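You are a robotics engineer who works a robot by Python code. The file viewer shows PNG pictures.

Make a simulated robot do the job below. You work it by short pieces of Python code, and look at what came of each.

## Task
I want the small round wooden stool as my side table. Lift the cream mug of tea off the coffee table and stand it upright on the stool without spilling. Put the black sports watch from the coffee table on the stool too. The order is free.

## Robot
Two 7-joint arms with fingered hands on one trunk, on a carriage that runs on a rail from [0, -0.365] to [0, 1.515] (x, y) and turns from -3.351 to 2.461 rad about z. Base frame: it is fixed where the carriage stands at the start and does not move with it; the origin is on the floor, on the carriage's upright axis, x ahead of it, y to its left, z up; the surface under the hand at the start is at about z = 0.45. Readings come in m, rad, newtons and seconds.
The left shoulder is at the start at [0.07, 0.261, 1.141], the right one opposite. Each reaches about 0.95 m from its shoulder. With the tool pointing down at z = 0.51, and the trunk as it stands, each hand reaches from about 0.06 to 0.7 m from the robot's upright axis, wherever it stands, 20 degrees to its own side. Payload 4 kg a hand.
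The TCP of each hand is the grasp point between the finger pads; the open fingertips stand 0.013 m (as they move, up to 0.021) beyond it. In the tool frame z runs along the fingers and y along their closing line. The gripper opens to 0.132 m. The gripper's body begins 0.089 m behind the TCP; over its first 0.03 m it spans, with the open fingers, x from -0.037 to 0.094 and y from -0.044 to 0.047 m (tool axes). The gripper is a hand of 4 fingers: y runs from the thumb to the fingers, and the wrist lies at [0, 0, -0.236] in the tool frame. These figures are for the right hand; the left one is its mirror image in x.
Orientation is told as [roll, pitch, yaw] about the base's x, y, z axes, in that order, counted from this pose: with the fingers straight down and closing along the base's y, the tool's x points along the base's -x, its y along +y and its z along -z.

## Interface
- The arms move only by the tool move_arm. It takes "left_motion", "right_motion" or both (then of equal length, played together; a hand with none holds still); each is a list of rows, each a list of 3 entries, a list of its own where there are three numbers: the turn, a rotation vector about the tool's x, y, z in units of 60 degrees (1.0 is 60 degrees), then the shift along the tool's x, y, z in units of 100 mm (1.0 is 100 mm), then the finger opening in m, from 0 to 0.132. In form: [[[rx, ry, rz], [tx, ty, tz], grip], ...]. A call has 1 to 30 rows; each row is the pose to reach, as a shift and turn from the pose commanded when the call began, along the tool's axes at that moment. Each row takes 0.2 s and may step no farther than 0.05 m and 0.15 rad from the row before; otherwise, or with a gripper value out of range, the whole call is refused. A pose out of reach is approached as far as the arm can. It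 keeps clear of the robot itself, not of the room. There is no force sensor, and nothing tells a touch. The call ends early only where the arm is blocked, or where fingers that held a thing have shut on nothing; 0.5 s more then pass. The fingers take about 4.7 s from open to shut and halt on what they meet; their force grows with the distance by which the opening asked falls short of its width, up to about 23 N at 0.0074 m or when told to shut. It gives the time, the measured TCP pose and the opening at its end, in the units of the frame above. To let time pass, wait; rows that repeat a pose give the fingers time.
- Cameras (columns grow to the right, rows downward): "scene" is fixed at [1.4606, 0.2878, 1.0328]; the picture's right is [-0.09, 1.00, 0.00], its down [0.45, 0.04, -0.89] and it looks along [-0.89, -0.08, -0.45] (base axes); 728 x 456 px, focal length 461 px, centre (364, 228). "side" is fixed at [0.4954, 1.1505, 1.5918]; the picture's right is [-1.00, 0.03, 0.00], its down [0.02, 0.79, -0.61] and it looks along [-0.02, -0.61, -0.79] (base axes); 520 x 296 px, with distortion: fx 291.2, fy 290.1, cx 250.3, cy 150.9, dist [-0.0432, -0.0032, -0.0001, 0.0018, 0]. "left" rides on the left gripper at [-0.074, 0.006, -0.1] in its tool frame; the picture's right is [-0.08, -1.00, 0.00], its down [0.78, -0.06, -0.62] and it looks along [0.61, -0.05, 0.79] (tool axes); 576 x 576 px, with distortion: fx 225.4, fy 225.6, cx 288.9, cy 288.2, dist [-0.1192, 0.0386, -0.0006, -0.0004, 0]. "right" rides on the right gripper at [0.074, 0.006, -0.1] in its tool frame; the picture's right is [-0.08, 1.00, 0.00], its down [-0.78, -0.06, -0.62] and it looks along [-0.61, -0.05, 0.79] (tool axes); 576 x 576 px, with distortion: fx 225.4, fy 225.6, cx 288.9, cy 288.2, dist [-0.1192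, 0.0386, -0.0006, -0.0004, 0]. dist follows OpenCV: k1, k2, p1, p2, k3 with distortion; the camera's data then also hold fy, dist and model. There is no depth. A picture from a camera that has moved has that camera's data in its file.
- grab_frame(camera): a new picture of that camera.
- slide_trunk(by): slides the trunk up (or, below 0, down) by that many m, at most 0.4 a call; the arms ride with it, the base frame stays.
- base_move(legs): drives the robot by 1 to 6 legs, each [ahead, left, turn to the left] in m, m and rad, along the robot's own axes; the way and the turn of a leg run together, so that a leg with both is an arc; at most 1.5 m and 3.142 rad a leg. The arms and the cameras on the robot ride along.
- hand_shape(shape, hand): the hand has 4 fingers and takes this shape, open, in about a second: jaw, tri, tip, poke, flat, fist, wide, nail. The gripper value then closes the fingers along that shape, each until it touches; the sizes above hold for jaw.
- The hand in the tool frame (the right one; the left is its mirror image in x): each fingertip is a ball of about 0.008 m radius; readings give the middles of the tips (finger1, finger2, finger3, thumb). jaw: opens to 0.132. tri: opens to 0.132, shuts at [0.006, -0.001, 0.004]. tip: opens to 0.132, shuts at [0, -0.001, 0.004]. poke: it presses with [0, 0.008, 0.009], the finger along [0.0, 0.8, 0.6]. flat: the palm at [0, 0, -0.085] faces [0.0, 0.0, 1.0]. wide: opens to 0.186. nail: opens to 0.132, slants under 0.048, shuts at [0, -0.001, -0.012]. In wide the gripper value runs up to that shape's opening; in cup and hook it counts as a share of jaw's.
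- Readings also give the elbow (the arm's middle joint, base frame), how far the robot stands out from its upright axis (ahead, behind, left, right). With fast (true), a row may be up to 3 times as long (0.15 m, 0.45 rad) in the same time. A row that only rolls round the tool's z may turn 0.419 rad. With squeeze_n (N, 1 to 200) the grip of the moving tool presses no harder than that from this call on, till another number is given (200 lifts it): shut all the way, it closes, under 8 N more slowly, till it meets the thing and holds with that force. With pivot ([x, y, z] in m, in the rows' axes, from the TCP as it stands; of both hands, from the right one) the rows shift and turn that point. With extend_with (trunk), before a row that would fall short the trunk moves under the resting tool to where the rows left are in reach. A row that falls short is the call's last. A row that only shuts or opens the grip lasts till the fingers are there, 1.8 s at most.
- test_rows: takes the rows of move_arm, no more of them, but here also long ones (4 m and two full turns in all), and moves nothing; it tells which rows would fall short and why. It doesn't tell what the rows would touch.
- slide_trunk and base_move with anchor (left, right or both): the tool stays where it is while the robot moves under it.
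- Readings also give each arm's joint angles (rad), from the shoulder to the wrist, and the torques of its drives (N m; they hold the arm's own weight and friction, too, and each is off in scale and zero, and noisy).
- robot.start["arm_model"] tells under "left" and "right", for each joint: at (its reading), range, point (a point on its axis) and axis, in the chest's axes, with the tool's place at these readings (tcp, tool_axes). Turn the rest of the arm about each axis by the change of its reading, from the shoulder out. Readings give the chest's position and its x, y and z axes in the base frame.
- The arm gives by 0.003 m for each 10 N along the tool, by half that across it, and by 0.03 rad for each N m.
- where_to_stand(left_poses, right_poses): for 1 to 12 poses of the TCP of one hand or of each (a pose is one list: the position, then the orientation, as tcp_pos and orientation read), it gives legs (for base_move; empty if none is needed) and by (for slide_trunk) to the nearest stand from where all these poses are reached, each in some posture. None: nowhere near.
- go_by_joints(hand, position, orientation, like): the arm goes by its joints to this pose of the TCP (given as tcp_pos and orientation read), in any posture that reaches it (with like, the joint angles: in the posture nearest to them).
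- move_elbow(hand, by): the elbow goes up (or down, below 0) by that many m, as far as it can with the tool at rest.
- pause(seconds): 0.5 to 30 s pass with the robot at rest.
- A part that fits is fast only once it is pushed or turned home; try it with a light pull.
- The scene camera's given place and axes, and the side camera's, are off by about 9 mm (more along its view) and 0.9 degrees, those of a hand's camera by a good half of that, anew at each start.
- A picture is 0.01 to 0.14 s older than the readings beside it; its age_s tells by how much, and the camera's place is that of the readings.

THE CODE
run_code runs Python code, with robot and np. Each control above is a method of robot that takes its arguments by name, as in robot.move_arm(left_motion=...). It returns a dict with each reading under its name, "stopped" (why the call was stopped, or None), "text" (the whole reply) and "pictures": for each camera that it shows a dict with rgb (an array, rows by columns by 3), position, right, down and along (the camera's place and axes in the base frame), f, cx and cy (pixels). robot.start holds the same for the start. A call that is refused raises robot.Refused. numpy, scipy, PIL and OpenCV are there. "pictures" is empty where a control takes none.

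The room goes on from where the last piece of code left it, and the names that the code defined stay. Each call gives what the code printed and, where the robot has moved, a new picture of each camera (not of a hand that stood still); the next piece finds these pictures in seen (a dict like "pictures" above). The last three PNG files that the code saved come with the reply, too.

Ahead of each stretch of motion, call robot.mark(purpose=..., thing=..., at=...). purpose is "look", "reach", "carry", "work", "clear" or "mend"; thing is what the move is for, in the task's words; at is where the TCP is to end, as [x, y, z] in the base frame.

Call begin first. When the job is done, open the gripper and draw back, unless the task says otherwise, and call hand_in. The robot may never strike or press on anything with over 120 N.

Request:
begin()

```text
The code runs in /workdir/runs/start0.
t: 0.0
left_tcp_pos: [0.286, 0.3895, 0.7016]
left_orientation: [0.001, 0.001, 0.0]
left_opening: 0.1321
left_shape: jaw
left_fingertips: [[-0.0227, 0.074, 0.0047], [-0.0004, 0.0741, 0.0053], [0.0236, 0.0741, 0.0046], [-0.0005, -0.0758, 0.004]]
left_joint angles: [-0.405, 0.456, 0.049, 2.484, 0.487, -2.011, 1.934]
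left_joint torques: [1.16, 6.51, 3.32, 7.1, -0.7, 0.02, 0.03]
left_elbow: [-0.0352, 0.4249, 0.822]
right_tcp_pos: [0.5599, 0.0016, 0.7253]
right_orientation: [0.0, 0.002, 0.001]
right_opening: 0.1318
right_shape: jaw
right_fingertips: [[0.0232, 0.0735, 0.0047], [-0.0004, 0.0738, 0.0048], [-0.0228, 0.0742, 0.0053], [-0.0004, -0.0752, 0.0036]]
right_joint angles: [0.878, 0.122, -1.19, 1.562, 0.864, -1.78, -0.344]
right_joint torques: [19.92, -3.58, 6.62, 5.17, -0.76, -0.02, -0.03]
right_elbow: [0.3652, -0.2753, 0.9135]
trunk travel left (down, up): [-0.619, 0.321]
robot x, y, heading: [-0.0007, 0.0014, 0.003]
stands out: [0.604, 0.218, 1.725, 0.575]
chest position: [0.0007, 0.0007, 1.1414]
chest axes: [[1.0, 0.0, 0.0], [0.0, 1.0, 0.0], [0.0, 0.0, 1.0]]
at 0 s; pictures: scene, right, left, side
```

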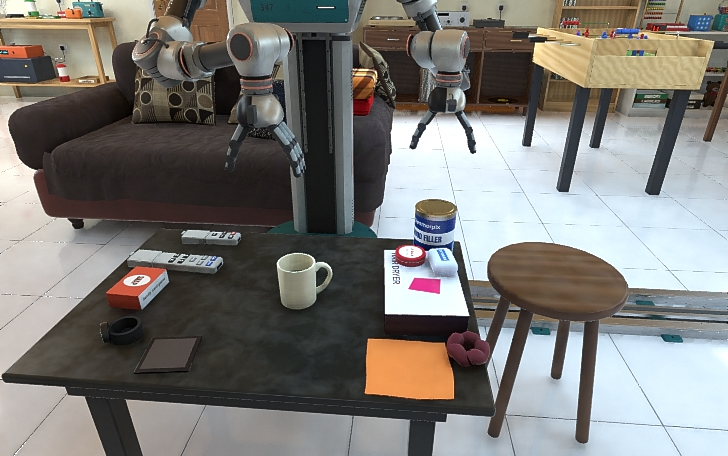

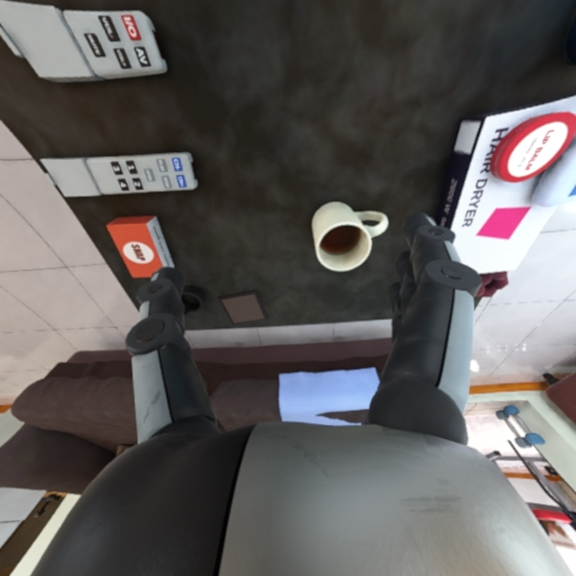

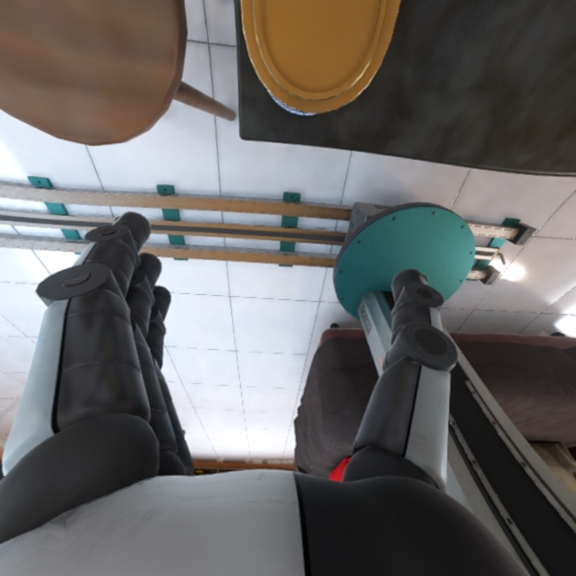

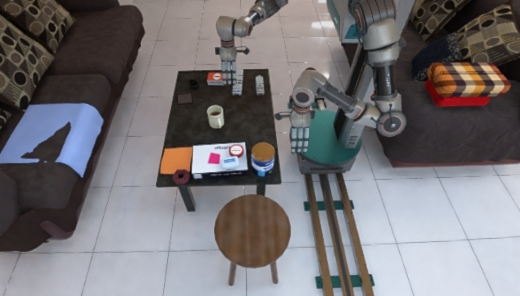

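```python
import cv2, json
from PIL import Image
S=robot.start
print({k:v for k,v in S.items() if k not in('pictures','text')})
for k,p in S['pictures'].items():
    print(k,{a:(b if a!='rgb' else b.shape) for a,b in p.items()})
def crop(p,x0,y0,x1,y1,s,name,gam=1.0):
    im=p['rgb'][y0:y1,x0:x1].astype(np.float32)/255
    im=(im**gam*255).astype(np.uint8)
    im=cv2.resize(im,None,fx=s,fy=s,interpolation=cv2.INTER_CUBIC)
    Image.fromarray(im).save(name)
P=S['pictures']
crop(P['scene'],80,290,200,380,8,'a.png',0.55)
crop(P['scene'],250,230,360,330,8,'b.png')
crop(P['right'],140,180,420,340,4,'c.png',0.7)
```

```text
{'stopped': None, 't': 0.0, 'left_tcp_pos': [0.286, 0.3895, 0.7016], 'left_orientation': [0.001, 0.001, 0.0], 'left_opening': 0.1321, 'left_shape': 'jaw', 'left_fingertips': [[-0.0227, 0.074, 0.0047], [-0.0004, 0.0741, 0.0053], [0.0236, 0.0741, 0.0046], [-0.0005, -0.0758, 0.004]], 'left_joint angles': [-0.405, 0.456, 0.049, 2.484, 0.487, -2.011, 1.934], 'left_joint torques': [1.16, 6.51, 3.32, 7.1, -0.7, 0.02, 0.03], 'left_elbow': [-0.0352, 0.4249, 0.822], 'right_tcp_pos': [0.5599, 0.0016, 0.7253], 'right_orientation': [0.0, 0.002, 0.001], 'right_opening': 0.1318, 'right_shape': 'jaw', 'right_fingertips': [[0.0232, 0.0735, 0.0047], [-0.0004, 0.0738, 0.0048], [-0.0228, 0.0742, 0.0053], [-0.0004, -0.0752, 0.0036]], 'right_joint angles': [0.878, 0.122, -1.19, 1.562, 0.864, -1.78, -0.344], 'right_joint torques': [19.92, -3.58, 6.62, 5.17, -0.76, -0.02, -0.03], 'right_elbow': [0.3652, -0.2753, 0.9135], 'trunk travel left (down, up)': [-0.619, 0.321], 'robot x, y, heading': [-0.0007, 0.0014, 0.003], 'stands out': [0.604, 0.218, 1.725, 0.575], 'chest position': [0.0007, 0.0007, 1.1414], 'chest axes': [[1.0, 0.0, 0.0], [0.0, 1.0, 0.0], [0.0, 0.0, 1.0]], 'arm_model':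 {'left': {'at': [-0.40404, 0.45571, 0.04957, 2.48343, 0.48712, -2.0101, 1.9333], 'range': [[-1.15192, 2.96706], [-0.40143, 2.56563], [-2.56563, 2.56563], [0.03491, 2.51327], [-2.86234, 2.86234], [-2.00713, 2.00713], [-3.00197, 3.00197]], 'point': [[0.07, 0.1879, 0.0], [0.07, 0.261, 0.0], [0.0305, 0.3102, -0.0923], [-0.0325, 0.4264, -0.3193], [0.0732, 0.402, -0.2994], [0.2863, 0.3904, -0.2039], [0.2863, 0.3904, -0.2589]], 'axis': [[0.0, -1.0, 0.0], [0.9194, 0.0, -0.3932], [0.3531, -0.4401, 0.8256], [-0.1273, -0.8968, -0.4236], [-0.8463, 0.321, -0.4252], [-0.3547, -0.935, 0.0001], [0.0, 0.0001, 1.0]], 'slides': [False, False, False, False, False, False, False], 'tcp': [0.2863, 0.3904, -0.4402], 'tool_axes': [[-1.0, 0.0, 0.0], [0.0, 1.0, -0.0001], [0.0, -0.0001, -1.0]]}, 'right': {'at': [0.87825, 0.122, -1.19119, 1.56259, 0.86359, -1.78006, -0.344], 'range': [[-1.15192, 2.96706], [-0.40143, 2.56563], [-2.56563, 2.56563], [0.03491, 2.51327], [-2.86234, 2.86234], [-2.00713, 2.00713], [-3.00197, 3.00197]], 'point': [[0.07, -0.1879, 0.0], [0.07, -0.261, 0.0], [0.1554, -0.2746, -0.0708], [0.3648, -0.2775, -0.2295], [0.4235, -0.1842, -0.2274], [0.5586, 0.0009, -0.1807], [0.5586, 0.0009, -0.2357]], 'axis': [[0.0, -1.0, 0.0], [-0.6385, 0.0, -0.7696], [0.7639, -0.1217, -0.6338], [0.5584, -0.3678, 0.7436], [0.3299, 0.9209, 0.2078], [0.9414, -0.3372, 0.0], [0.0001, 0.0001, -1.0]], 'slides': [False, False, False, False, False, False, False], 'tcp': [0.5586, 0.0009, -0.4171], 'tool_axes': [[-1.0, 0.0, -0.0001], [0.0, 1.0, 0.0001], [0.0001, 0.0001, -1.0]]}}}
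scene {'position': array([1.4606, 0.2878, 1.0328]), 'right': array([-0.0863,  0.9963,  0.    ]), 'down': array([ 0.4517,  0.0391, -0.8913]), 'along': array([-0.888 , -0.077 , -0.4534]), 'f': 461.2, 'cx': 364.0, 'cy': 228.0, 'age_s': 0.118, 'rgb': (456, 728, 3)}
right {'position': array([0.4844, 0.008 , 0.8243]), 'right': array([ 7.670e-02,  9.971e-01, -5.000e-04]), 'down': array([ 0.785 , -0.0601,  0.6165]), 'along': array([ 0.6147, -0.0477, -0.7873]), 'f': 225.4, 'cx': 288.9, 'cy': 288.2, 'fy': 225.6, 'dist': array([-0.1192,  0.0386, -0.0006, -0.0004,  0.    ]), 'model': 'radial', 'age_s': 0.013, 'rgb': (576, 576, 3)}
left {'position': array([0.3595, 0.3962, 0.7997]), 'right': array([ 7.70e-02, -9.97e-01, -8.00e-04]), 'down': array([-0.7861, -0.0612,  0.6151]), 'along': array([-0.6133, -0.0467, -0.7884]), 'f': 225.4, 'cx': 288.9, 'cy': 288.2, 'fy': 225.6, 'dist': array([-0.1192,  0.0386, -0.0006, -0.0004,  0.    ]), 'model': 'radial', 'age_s': 0.044, 'rgb': (576, 576, 3)}
side {'position': array([0.4954, 1.1505, 1.5918]), 'right': array([-0.9996,  0.0297,  0.    ]), 'down': array([ 0.0235,  0.7907, -0.6117]), 'along': array([-0.0182, -0.6114, -0.7911]), 'f': 291.2, 'cx': 250.3, 'cy': 150.9, 'fy': 290.1, 'dist': array([-0.0432, -0.0032, -0.0001,  0.0018,  0.    ]), 'model': 'radial', 'age_s': 0.08, 'rgb': (296, 520, 3)}
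at 0 s; pictures: a.png, b.png, c.png
```

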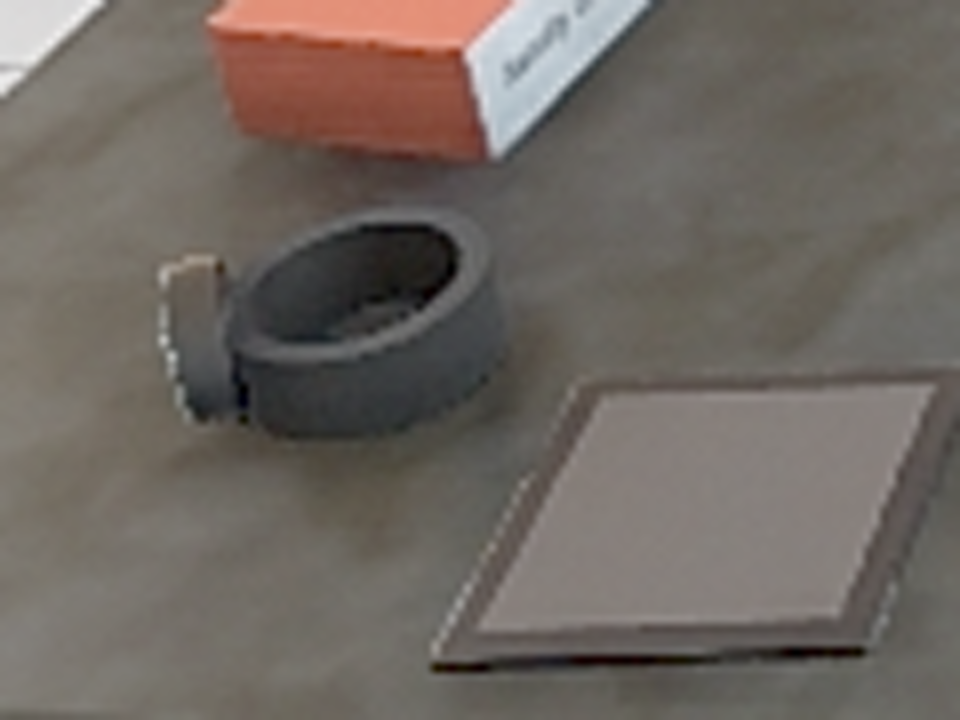

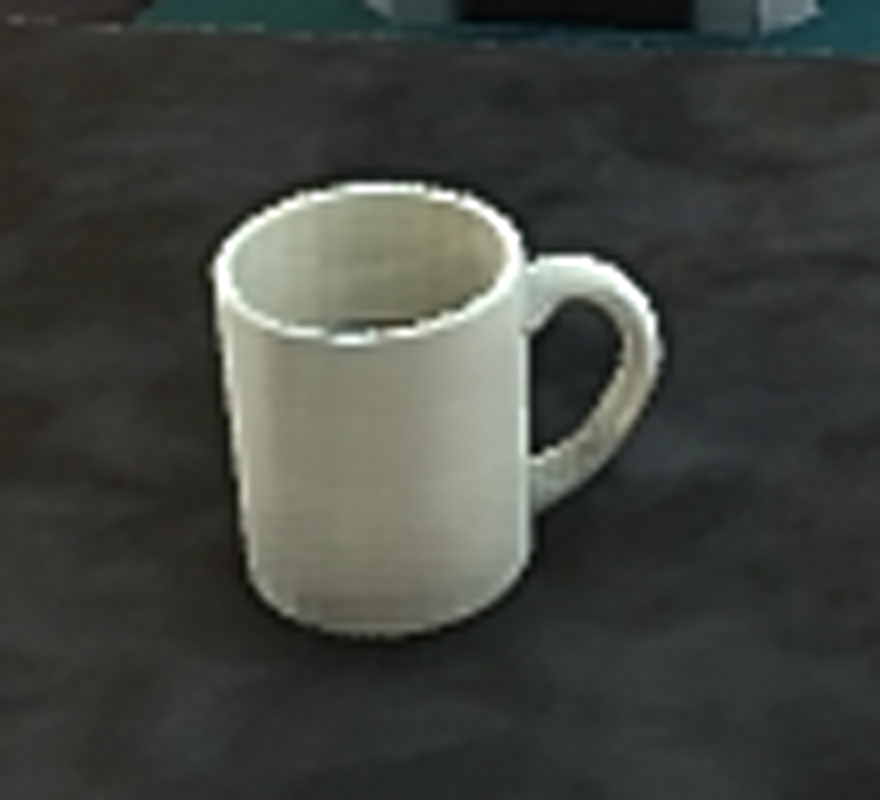

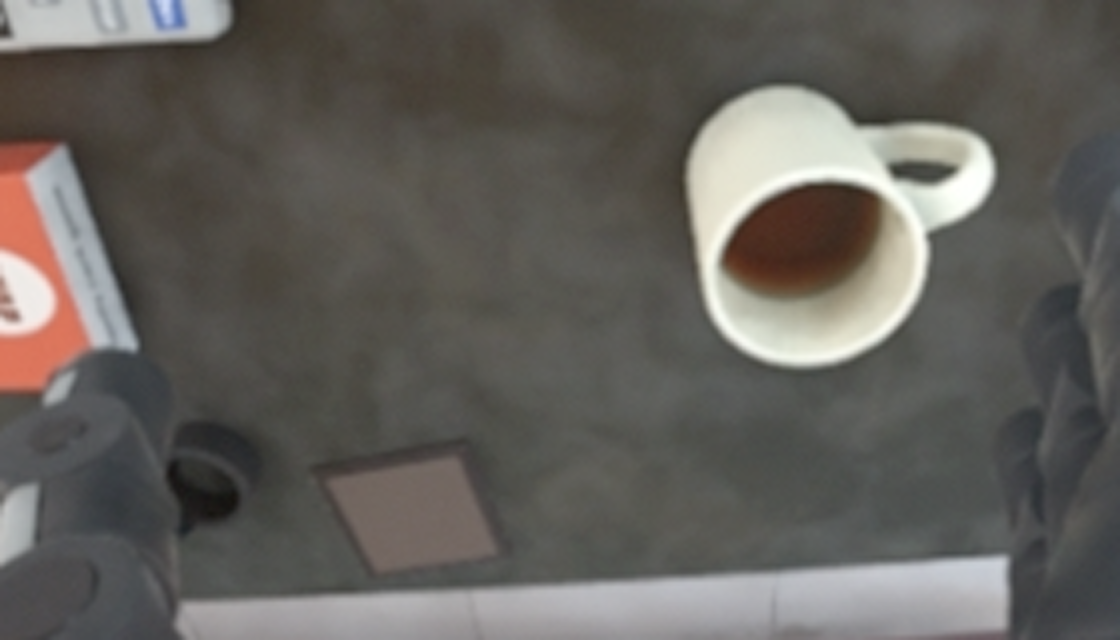

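```python
from scipy.spatial.transform import Rotation as Rot
from scipy.optimize import least_squares
def KD(p):
    K=np.array([[p['f'],0,p['cx']],[0,p.get('fy',p['f']),p['cy']],[0,0,1.]])
    return K,np.array(p.get('dist',np.zeros(5)),float)
def Rc(p):
    R=np.array([p['right'],p['down'],p['along']]).T
    U,_,V=np.linalg.svd(R);return U@V
def ray(p,u,v):
    K,D=KD(p)
    n=cv2.undistortPointsIter(np.array([[[u,v]]],float),K,D,None,None,(3,100,1e-9))[0,0] if hasattr(cv2,'undistortPointsIter') else cv2.undistortPoints(np.array([[[u,v]]],float),K,D)[0,0]
    d=Rc(p)@np.array([n[0],n[1],1]);return np.array(p['position']),d/np.linalg.norm(d)
def onz(p,u,v,z):
    o,d=ray(p,u,v);return o+d*(z-o[2])/d[2]
def proj(p,X):
    K,D=KD(p);X=np.atleast_2d(X).astype(float)
    Xc=(X-p['position'])@Rc(p)
    return cv2.projectPoints(Xc,np.zeros(3),np.zeros(3),K,D)[0][:,0]
def tri(*obs):
    A=np.zeros((3,3));b=np.zeros(3);rs=[]
    for p,u,v in obs:
        o,d=ray(p,u,v);M=np.eye(3)-np.outer(d,d);A+=M;b+=M@o;rs.append((o,M))
    X=np.linalg.solve(A,b);return X.round(4),[round(float(np.linalg.norm(M@(X-o))),4) for o,M in rs]
crop(P['scene'],0,190,370,420,4,'a.png',0.7)
crop(P['scene'],340,180,660,456,4,'b.png',0.8)
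crop(P['side'],140,50,320,296,5,'c.png',0.7)
```

```text
at 0 s; pictures: a.png, b.png, c.png
```

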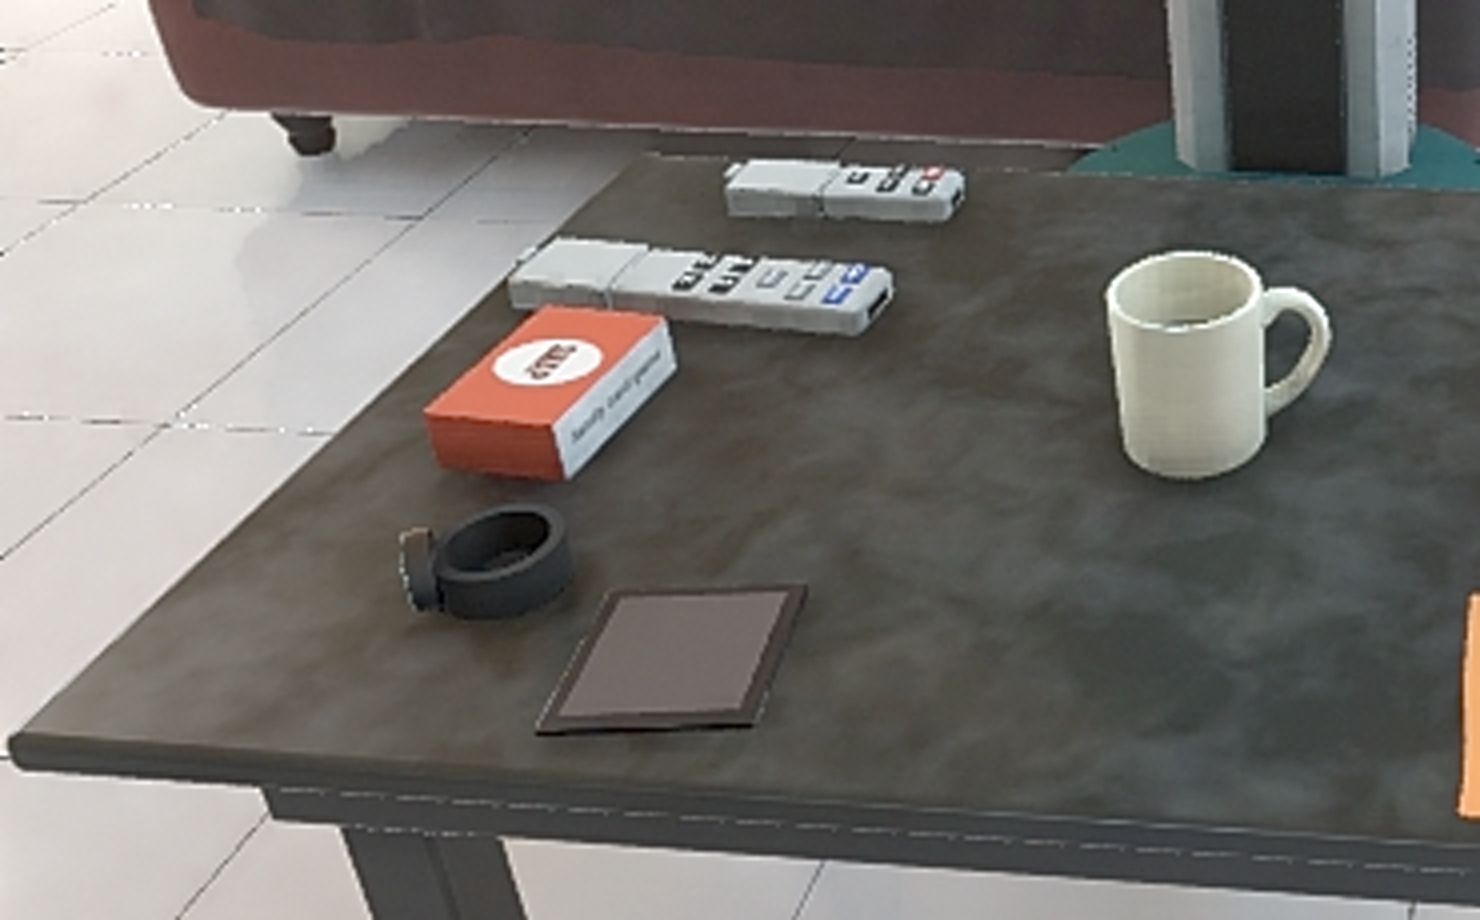

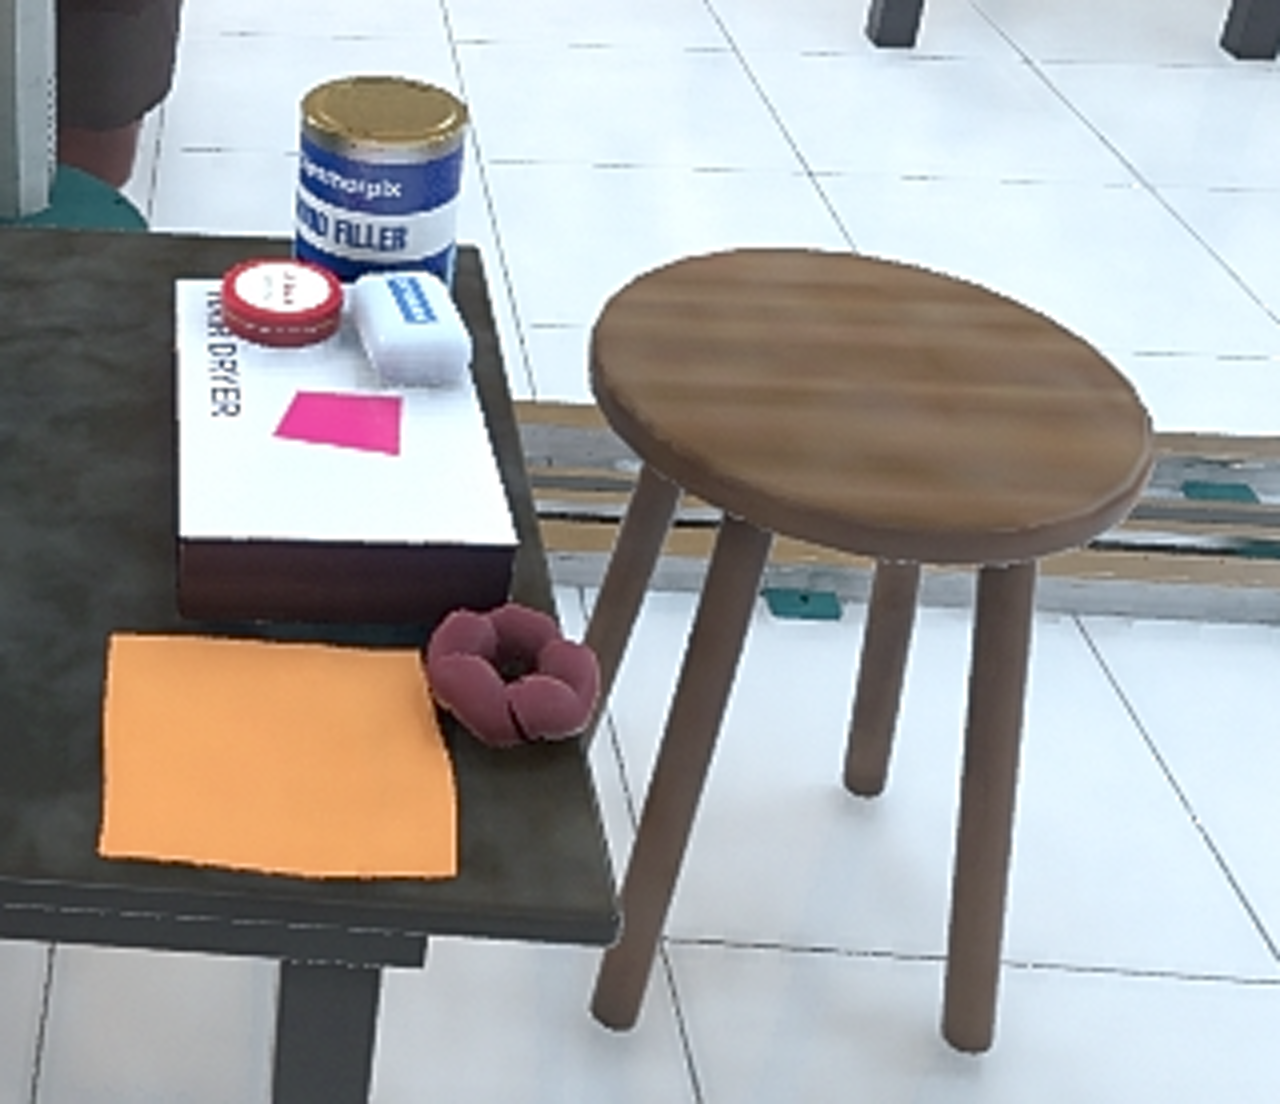

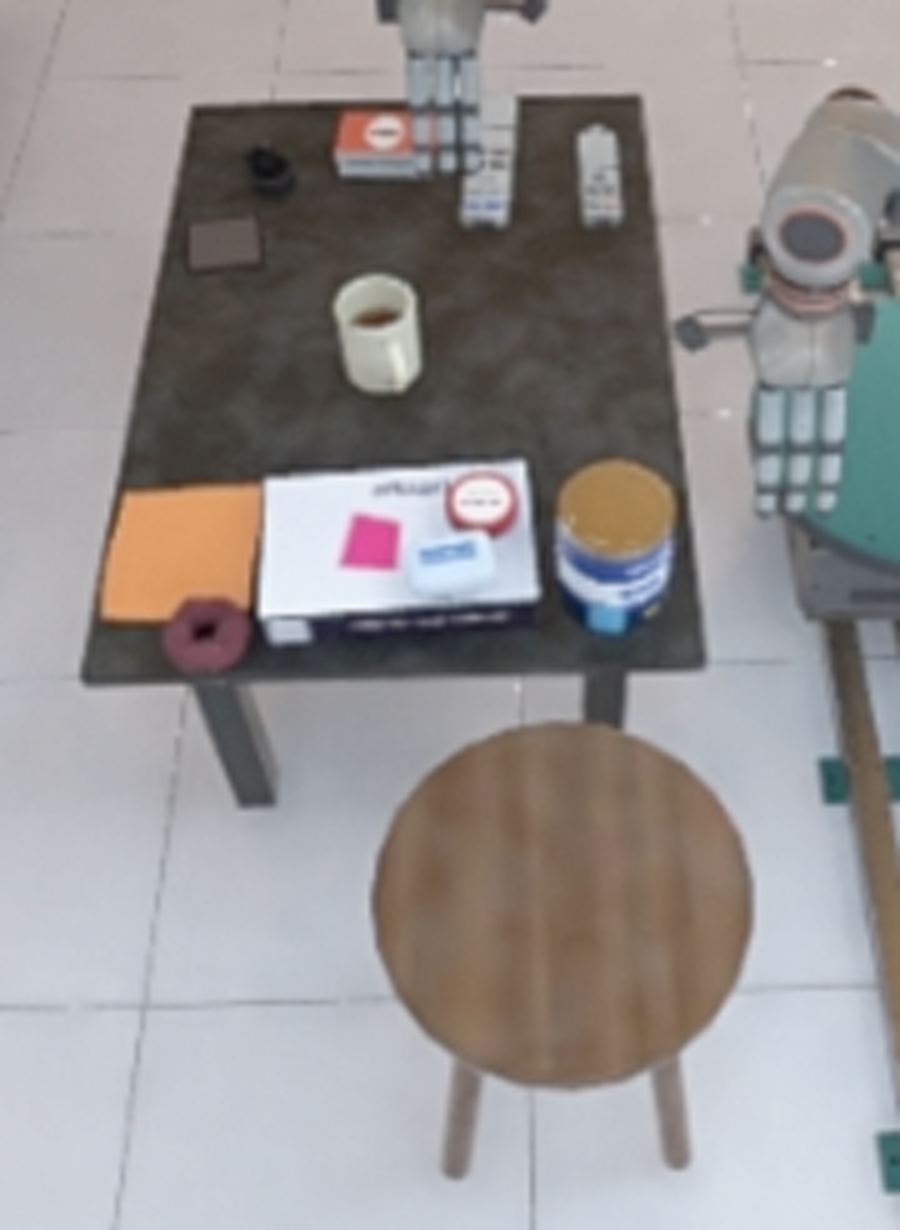

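```python
crop(P['right'],0,0,288,340,4,'d.png',0.7)
crop(P['right'],288,60,576,340,4,'e.png',0.8)
crop(P['left'],0,0,420,200,3,'f.png',0.8)
```

```text
at 0 s; pictures: d.png, e.png, f.png
```

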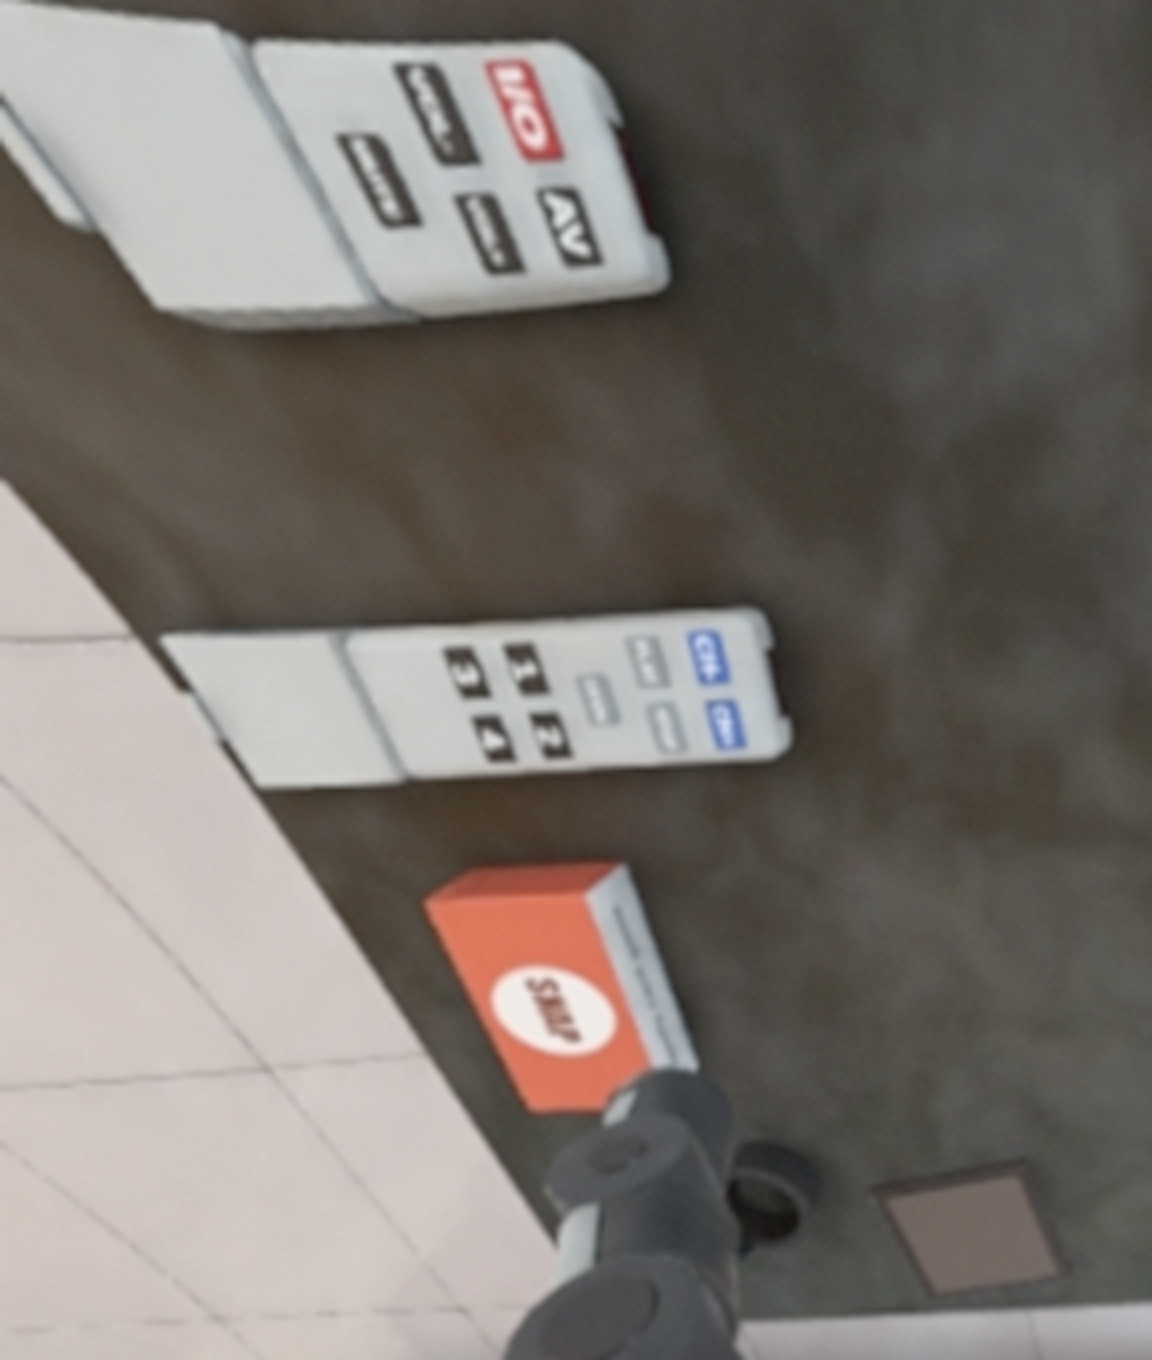

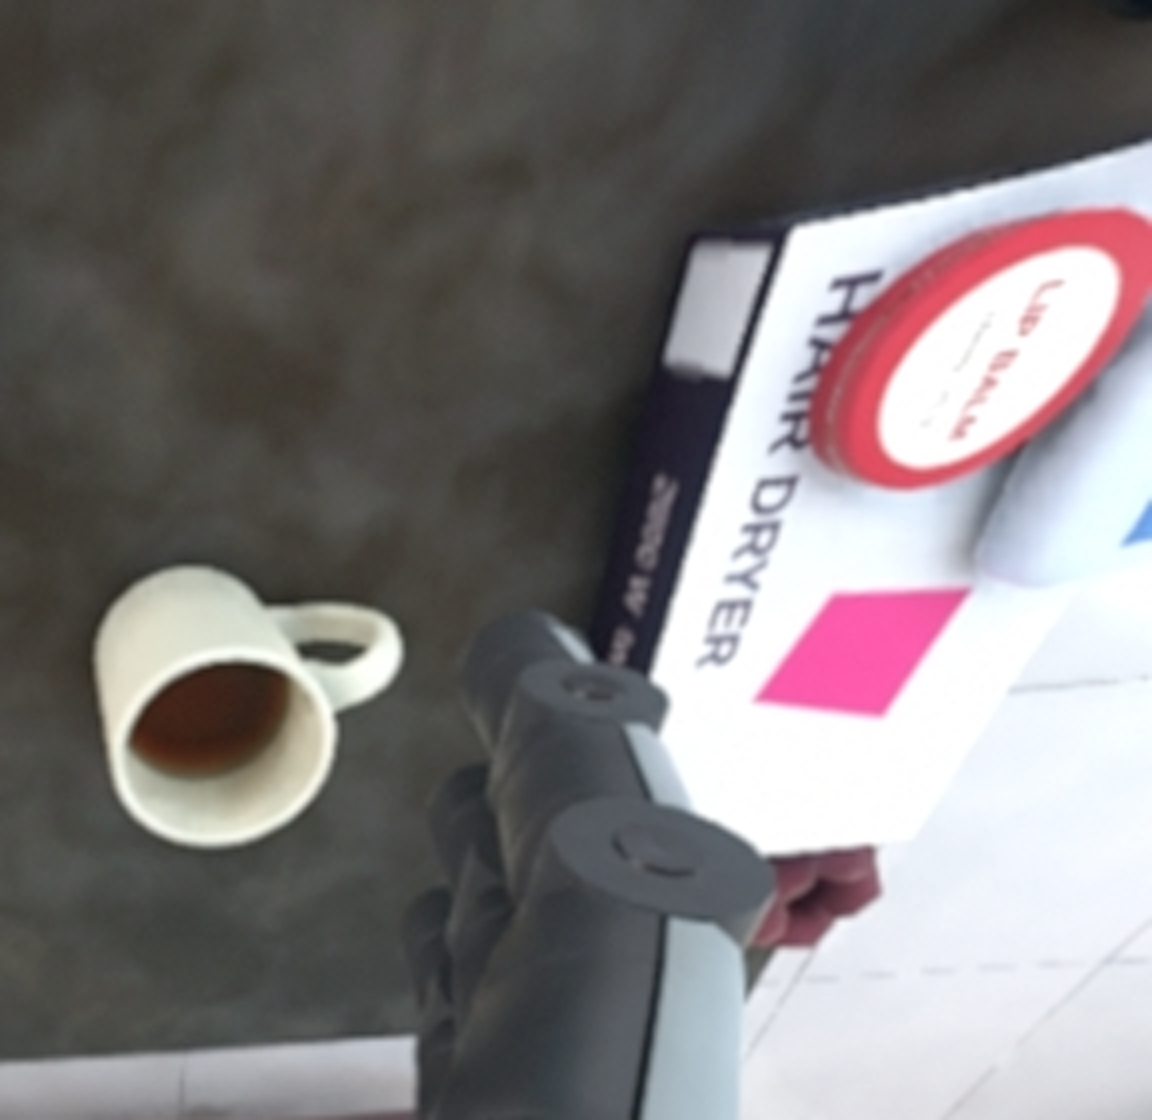

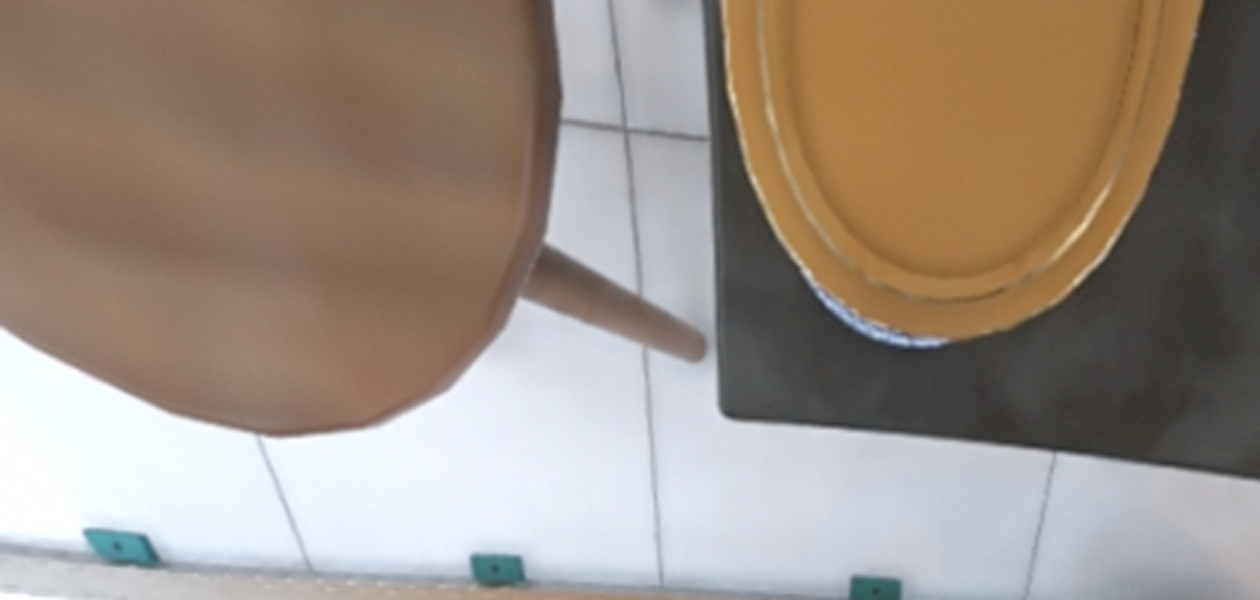

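```python
def cv(tag,x,y):
    cam,x0,y0,s={'a':('scene',0,190,4),'b':('scene',340,180,4),'c':('side',140,50,5),'d':('right',0,0,4),'e':('right',288,60,4),'f':('left',0,0,3)}[tag]
    return (cam,x0+x/s,y0+y/s)
F={
'pad1':[cv('a',606,591),cv('d',872,1187),cv('c',259,215)],
'pad2':[cv('a',808,585),cv('d',1027,1160),cv('c',264,266)],
'pad3':[cv('a',757,724),cv('d',1070,1276),cv('c',187,273)],
'pad4':[cv('a',536,733),cv('d',932,1300),cv('c',187,221)],
'snap1':[cv('a',544,306),cv('d',426,904)],
'snap2':[cv('a',664,316),cv('d',585,895)],
'snap3':[cv('a',553,421),cv('c',336,150)],
'snap4':[cv('a',423,411),cv('d',530,1110),cv('c',343,112)],
'snapb':[cv('a',678,366),cv('d',624,864)],
'pink1':[cv('b',298,391),cv('e',834,592),cv('c',401,518)],
'pink2':[cv('b',402,397),cv('e',972,588),cv('c',398,571)],
'pink3':[cv('b',399,455),cv('e',885,717),cv('c',340,567)],
'pink4':[cv('b',274,434),cv('e',754,700),cv('c',354,513)],
'hd1':[cv('b',175,280),cv('e',790,227),cv('c',526,461)],
'hd2':[cv('b',180,538),cv('c',265,478)],
'hd3':[cv('b',517,544),cv('e',914,840),cv('c',259,617)],
't1':[cv('b',476,246),cv('f',722,417),cv('c',706,664)],
't2':[cv('b',620,915),cv('c',82,680)],
't3':[cv('a',10,736),cv('c',191,104)],
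't4':[cv('a',643,154),cv('c',640,95)],
'io':[cv('a',932,173),cv('d',525,110)],
}
for k,o in F.items(): print(k,tri(*[(P[c],u,v) for c,u,v in o]))
R0=np.diag([-1.,1,-1])
def Rtool(o): return Rot.from_euler('xyz',o).as_matrix()@R0
def tips(r,h): return np.array(r[h+'_tcp_pos'])+np.array(r[h+'_fingertips'])@Rtool(r[h+'_orientation']).T
def overlay(p,pts,x0,y0,x1,y1,s,name,gam=0.7,rad=2):
    im=p['rgb'][y0:y1,x0:x1].astype(np.float32)/255
    im=(im**gam*255).astype(np.uint8)
    im=cv2.resize(im,None,fx=s,fy=s,interpolation=cv2.INTER_CUBIC)
    if pts is not None:
      for u,v in proj(p,pts):
        if abs(u)<5000 and abs(v)<5000: cv2.circle(im,(int((u-x0)*s),int((v-y0)*s)),rad,(255,0,0),-1)
    Image.fromarray(im).save(name)
T=np.vstack([tips(S,'left'),tips(S,'right')])
overlay(P['scene'],T,200,90,500,190,5,'a.png')
overlay(P['side'],T,200,40,330,170,8,'b.png')
overlay(P['right'],T[4:],100,190,500,380,3,'c.png')
```

```text
pad1 (array([ 0.8009, -0.1806,  0.4403]), [0.0005, 0.0044, 0.004])
pad2 (array([ 0.7867, -0.0878,  0.4415]), [0.0027, 0.0036, 0.0056])
pad3 (array([ 0.8757, -0.0761,  0.4418]), [0.0055, 0.0024, 0.0074])
pad4 (array([ 0.8895, -0.1675,  0.4418]), [0.0041, 0.0037, 0.0068])
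snap1 (array([ 0.5988, -0.3177,  0.4707]), [0.0016, 0.0016])
snap2 (array([ 0.6031, -0.2434,  0.4702]), [0.0013, 0.0013])
snap3 (array([ 0.7123, -0.2509,  0.4769]), [0.0045, 0.0045])
snap4 (array([ 0.7077, -0.3248,  0.4752]), [0.0041, 0.0016, 0.0056])
snapb (array([ 0.6025, -0.2424,  0.4357]), [0.0015, 0.0015])
pink1 (array([0.6129, 0.3213, 0.492 ]), [0.0073, 0.005, 0.007])
pink2 (array([0.6143, 0.3783, 0.4902]), [0.0053, 0.0039, 0.0044])
pink3 (array([0.6685, 0.3733, 0.4908]), [0.0058, 0.0042, 0.0051])
pink4 (array([0.6577, 0.31  , 0.491 ]), [0.0045, 0.0039, 0.0045])
hd1 (array([0.4946, 0.2506, 0.4894]), [0.0064, 0.0039, 0.0055])
hd2 (array([0.749 , 0.263 , 0.4895]), [0.0046, 0.0046])
hd3 (array([0.7375, 0.4256, 0.49  ]), [0.0049, 0.0048, 0.0045])
t1 (array([0.3343, 0.4541, 0.4336]), [0.0062, 0.0084, 0.0065])
t2 (array([0.9101, 0.4511, 0.4342]), [0.0025, 0.0025])
t3 (array([ 0.9116, -0.3992,  0.4398]), [0.0036, 0.0036])
t4 (array([ 0.3363, -0.3983,  0.4365]), [0.006, 0.006])
io (array([ 0.3825, -0.1649,  0.4509]), [0.0012, 0.0012])
at 0 s; pictures: a.png, b.png, c.png
```

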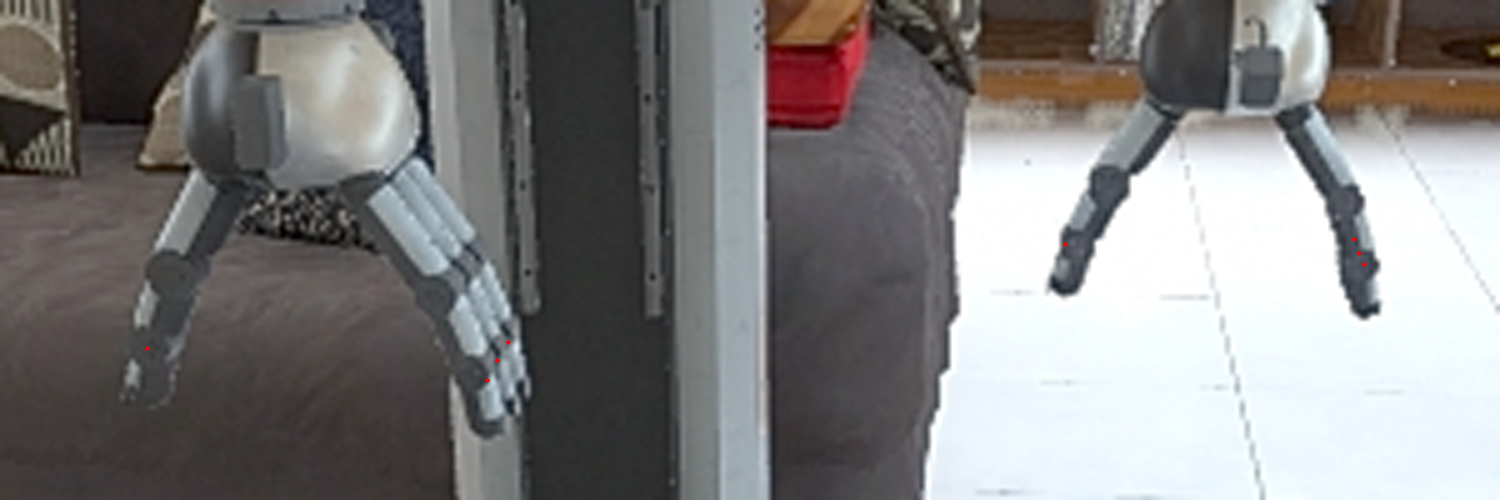

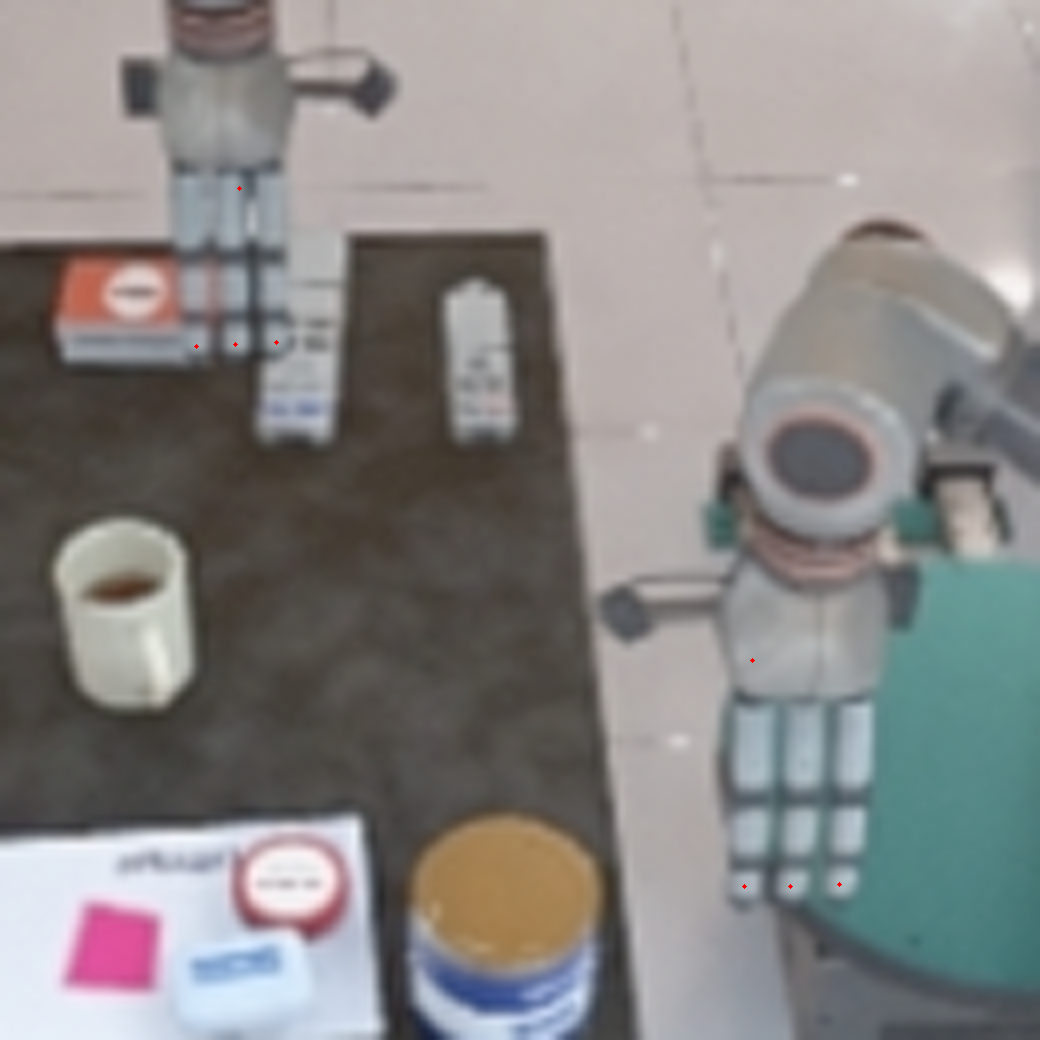

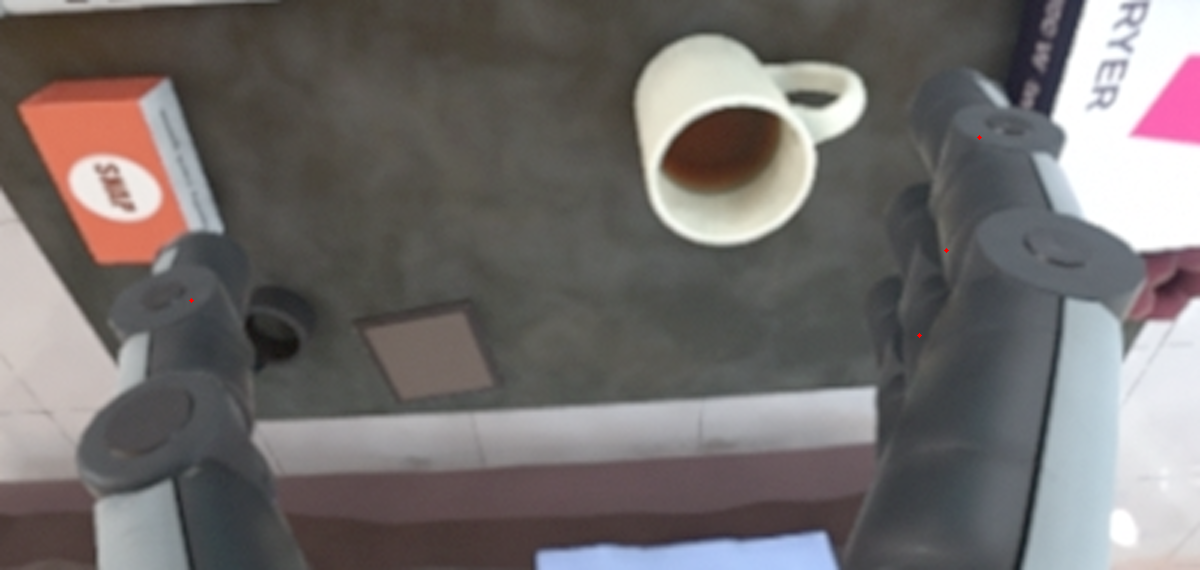

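```python
TL,TR=tips(S,'left'),tips(S,'right')
G=[('scene',TR[3],200+149/5,90+390/5),('scene',TR[2],200+486/5,90+419/5),('scene',TL[3],200+1065/5,90+280/5),('scene',TL[0],200+1364/5,90+301/5),
('side',TL[0],200+744/8,40+891/8),('side',TL[2],200+839/8,40+888/8),('side',TR[2],200+195/8,40+349/8),('side',TR[0],200+275/8,40+345/8)]
cams=['scene','side','right','left']
def adj(p,x):
    q=dict(p);R=Rc(p);R2=R@Rot.from_rotvec(x[:3]).as_matrix()
    q['right'],q['down'],q['along']=R2.T;q['position']=np.array(p['position'])+R@x[3:6];return q
keys=list(F)
X0=np.array([tri(*[(P[c],u,v) for c,u,v in F[k]])[0] for k in keys])
plane={'t1':-.002,'t2':-.002,'t3':-.002,'t4':-.002,'snapb':0,'pad1':.003,'pad2':.003,'pad3':.003,'pad4':.003}
def res(x):
    C={c:adj(P[c],x[6*i:6*i+6]) for i,c in enumerate(cams)};zt=x[24];X=x[25:].reshape(-1,3);r=[]
    for i,c in enumerate(cams):
        k=1 if i<2 else .55
        r+=list(x[6*i:6*i+3]/(0.011*k))+list(x[6*i+3:6*i+6]/(np.array([.006,.006,.01])*k))
    for k,Xk in zip(keys,X):
        for c,u,v in F[k]: r+=list((proj(C[c],Xk)[0]-[u,v])/0.7)
        if k in plane: r.append((Xk[2]-zt-plane[k])/0.002)
    for c,Xk,u,v in G: r+=list((proj(C[c],Xk)[0]-[u,v])/0.9)
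    r.append((zt-0.45)/0.01)
    return np.array(r)
sol=least_squares(res,np.r_[np.zeros(24),.45,X0.ravel()],loss='soft_l1')
x=sol.x;print(x[:24].reshape(4,6).round(4),x[24],np.sqrt(np.mean(sol.fun**2)))
CX={c:x[6*i:6*i+6] for i,c in enumerate(cams)}
C={c:adj(P[c],CX[c]) for c in cams}
for k,Xk in zip(keys,x[25:].reshape(-1,3)):print(k,Xk.round(4))
# circle fits
def fitcirc(obs,x0):
    def r(x):
        out=[]
        for p,u,v in obs:
            t=np.linspace(0,2*np.pi,1441);pp=proj(p,np.c_[x[0]+x[3]*np.cos(t),x[1]+x[3]*np.sin(t),t*0+x[2]])
            X=onz(p,u,v,x[2]);a=np.arctan2(X[1]-x[1],X[0]-x[0])
            q=proj(p,np.array([[x[0]+x[3]*np.cos(a+e),x[1]+x[3]*np.sin(a+e),x[2]] for e in(0,.01)]))
            d=q[1]-q[0];d/=np.linalg.norm(d);e=np.array([u,v])-q[0];out.append(d[0]*e[1]-d[1]*e[0])
        return out
    s=least_squares(r,x0);return s.x.round(4),np.round(s.fun,1)
def O(tag,pts): 
    return [(C[cv(tag,*q)[0]],)+cv(tag,*q)[1:] for q in pts]
rim=[(C['scene'],250+a/8,230+b/8) for a,b in[(213,272),(375,182),(526,258),(360,344),(260,210),(480,200),(260,322),(470,320)]]+O('e',[(110,748),(240,646),(337,735),(210,848),(150,680),(300,810),(135,815)])+O('c',[(333,305),(378,274),(417,300)])
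print('mug rim',fitcirc(rim,[.65,.08,.54,.04]))
st=O('b',[(592,345),(640,272),(780,247),(900,258),(1020,302),(1110,365),(1148,440),(1080,510),(970,530),(830,512),(700,463),(620,405)])+O('c',[(373,900),(565,720),(752,900),(430,775),(700,775),(565,1085)])+O('f',[(0,325),(170,410),(280,436),(370,425),(530,100),(520,230)])
print('stool',fitcirc(st,[.5,.67,.47,.16]))
can=O('b',[(301,108),(385,76),(468,115),(385,148)])+O('c',[(558,508),(617,460),(676,508),(617,556)])+O('f',[(724,30),(800,260),(930,340),(1100,262),(1200,10)])
print('can',fitcirc(can,[.4,.39,.56,.05]))
```

```text
[[ 0.0058  0.0011 -0.0042 -0.0002 -0.0106 -0.0014]
 [-0.0003  0.0015  0.0001 -0.0011 -0.0014  0.001 ]
 [-0.0055 -0.0002  0.0029  0.0005  0.0035 -0.007 ]
 [-0.0016  0.0033  0.0017  0.0048  0.0008  0.004 ]] 0.45012955290474155 0.435042294147843
pad1 [ 0.7956 -0.1773  0.4529]
pad2 [ 0.7818 -0.0845  0.4531]
pad3 [ 0.8722 -0.0718  0.4526]
pad4 [ 0.8873 -0.1634  0.453 ]
snap1 [ 0.5966 -0.3127  0.4855]
snap2 [ 0.6008 -0.2389  0.4857]
snap3 [ 0.7085 -0.2456  0.4878]
snap4 [ 0.7041 -0.3195  0.4864]
snapb [ 0.6003 -0.2381  0.4512]
pink1 [0.6101 0.3245 0.5026]
pink2 [0.6122 0.3797 0.5024]
pink3 [0.6663 0.3752 0.5028]
pink4 [0.6547 0.3115 0.503 ]
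hd1 [0.4935 0.2527 0.5016]
hd2 [0.7441 0.2672 0.5017]
hd3 [0.7343 0.4271 0.5022]
t1 [0.3325 0.4529 0.4481]
t2 [0.904  0.4544 0.4476]
t3 [ 0.906  -0.3951  0.4484]
t4 [ 0.3346 -0.3916  0.4484]
io [ 0.3864 -0.1587  0.4713]
mug rim (array([0.6424, 0.0757, 0.5457, 0.0406]), array([-0.2,  0. ,  0.1,  0.2,  0.2, -0.1, -0.5,  0.4,  0.5, -0.3, -0. ,
        0.3, -0.1, -0.2, -0.5,  0.4,  0.4,  0.5]))
stool (array([0.4717, 0.6666, 0.4484, 0.1561]), array([ 0.5,  0.5,  0.3,  1.2,  0.5, -0.1, -0.2, -0.5,  0.4,  0.3,  0.5,
        1. ,  0. ,  0.3,  0.1, -0.5,  0.5,  1.1, -0.6, -1. , -0.1,  1.2,
       -1.5,  0.2]))
can (array([0.4147, 0.3748, 0.5824, 0.0506]), array([-0. ,  0.7,  0. ,  0.6,  0.1,  0.7,  0.3,  0.2,  0.3, -0.8,  0.3,
        0.2, -0.4]))
at 0 s; pictures: none, as the robot has not moved
```

```python
def topview(p,cx,cy,z,half,name=None,gam=0.55,n=600,pts=None):
    g=np.linspace(-half,half,n)
    # up = +x, left = +y
    XX,YY=np.meshgrid(cx-g,cy-g,indexing='ij')
    uv=proj(p,np.c_[XX.ravel(),YY.ravel(),np.full(n*n,z)]).reshape(n,n,2).astype(np.float32)-0.5
    im=cv2.remap(p['rgb'],uv[...,0],uv[...,1],cv2.INTER_CUBIC)
    im=((im/255.)**gam*255).astype(np.uint8)
    st=0.02 if half<0.13 else 0.05
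    for a in np.arange(np.ceil((cx-half)/st)*st,cx+half,st):
        r=int((cx+half-a)/(2*half)*n);cv2.line(im,(0,r),(12,r),(255,255,0),1);cv2.putText(im,'%.2f'%a,(14,r+4),0,.4,(255,255,0))
        for b in np.arange(np.ceil((cy-half)/st)*st,cy+half,st):
            c=int((cy+half-b)/(2*half)*n);cv2.circle(im,(c,r),1,(255,255,0),-1);cv2.putText(im,'%.2f'%b,(c-18,14),0,.4,(255,255,0))
    if pts is not None:
        for q in pts: cv2.circle(im,(int((cy+half-q[1])/(2*half)*n),int((cx+half-q[0])/(2*half)*n)),3,(255,0,0),-1)
    if name: Image.fromarray(im).save(name)
    return im
def avgframe(cam,n=6):
    fr=[robot.grab_frame(camera=cam)['pictures'][cam] for i in range(n)]
    q=dict(fr[0]);q['rgb']=np.mean([f['rgb'] for f in fr],0).round().astype(np.uint8);return q
A0={c:avgframe(c) for c in cams}
C={c:adj(A0[c],CX[c]) for c in cams}
Image.fromarray(np.hstack([topview(C[c],.79,-.225,.474,.08,n=560) for c in('scene','side','right')])).save('a.png')
Image.fromarray(np.hstack([topview(C[c],.642,.09,.53,.08,n=560,gam=1) for c in('scene','side','right')])).save('b.png')
crop(C['scene'],92,308,152,352,18,'c.png',0.5)
```

```text
at 0 s; pictures: a.png, b.png, c.png
```

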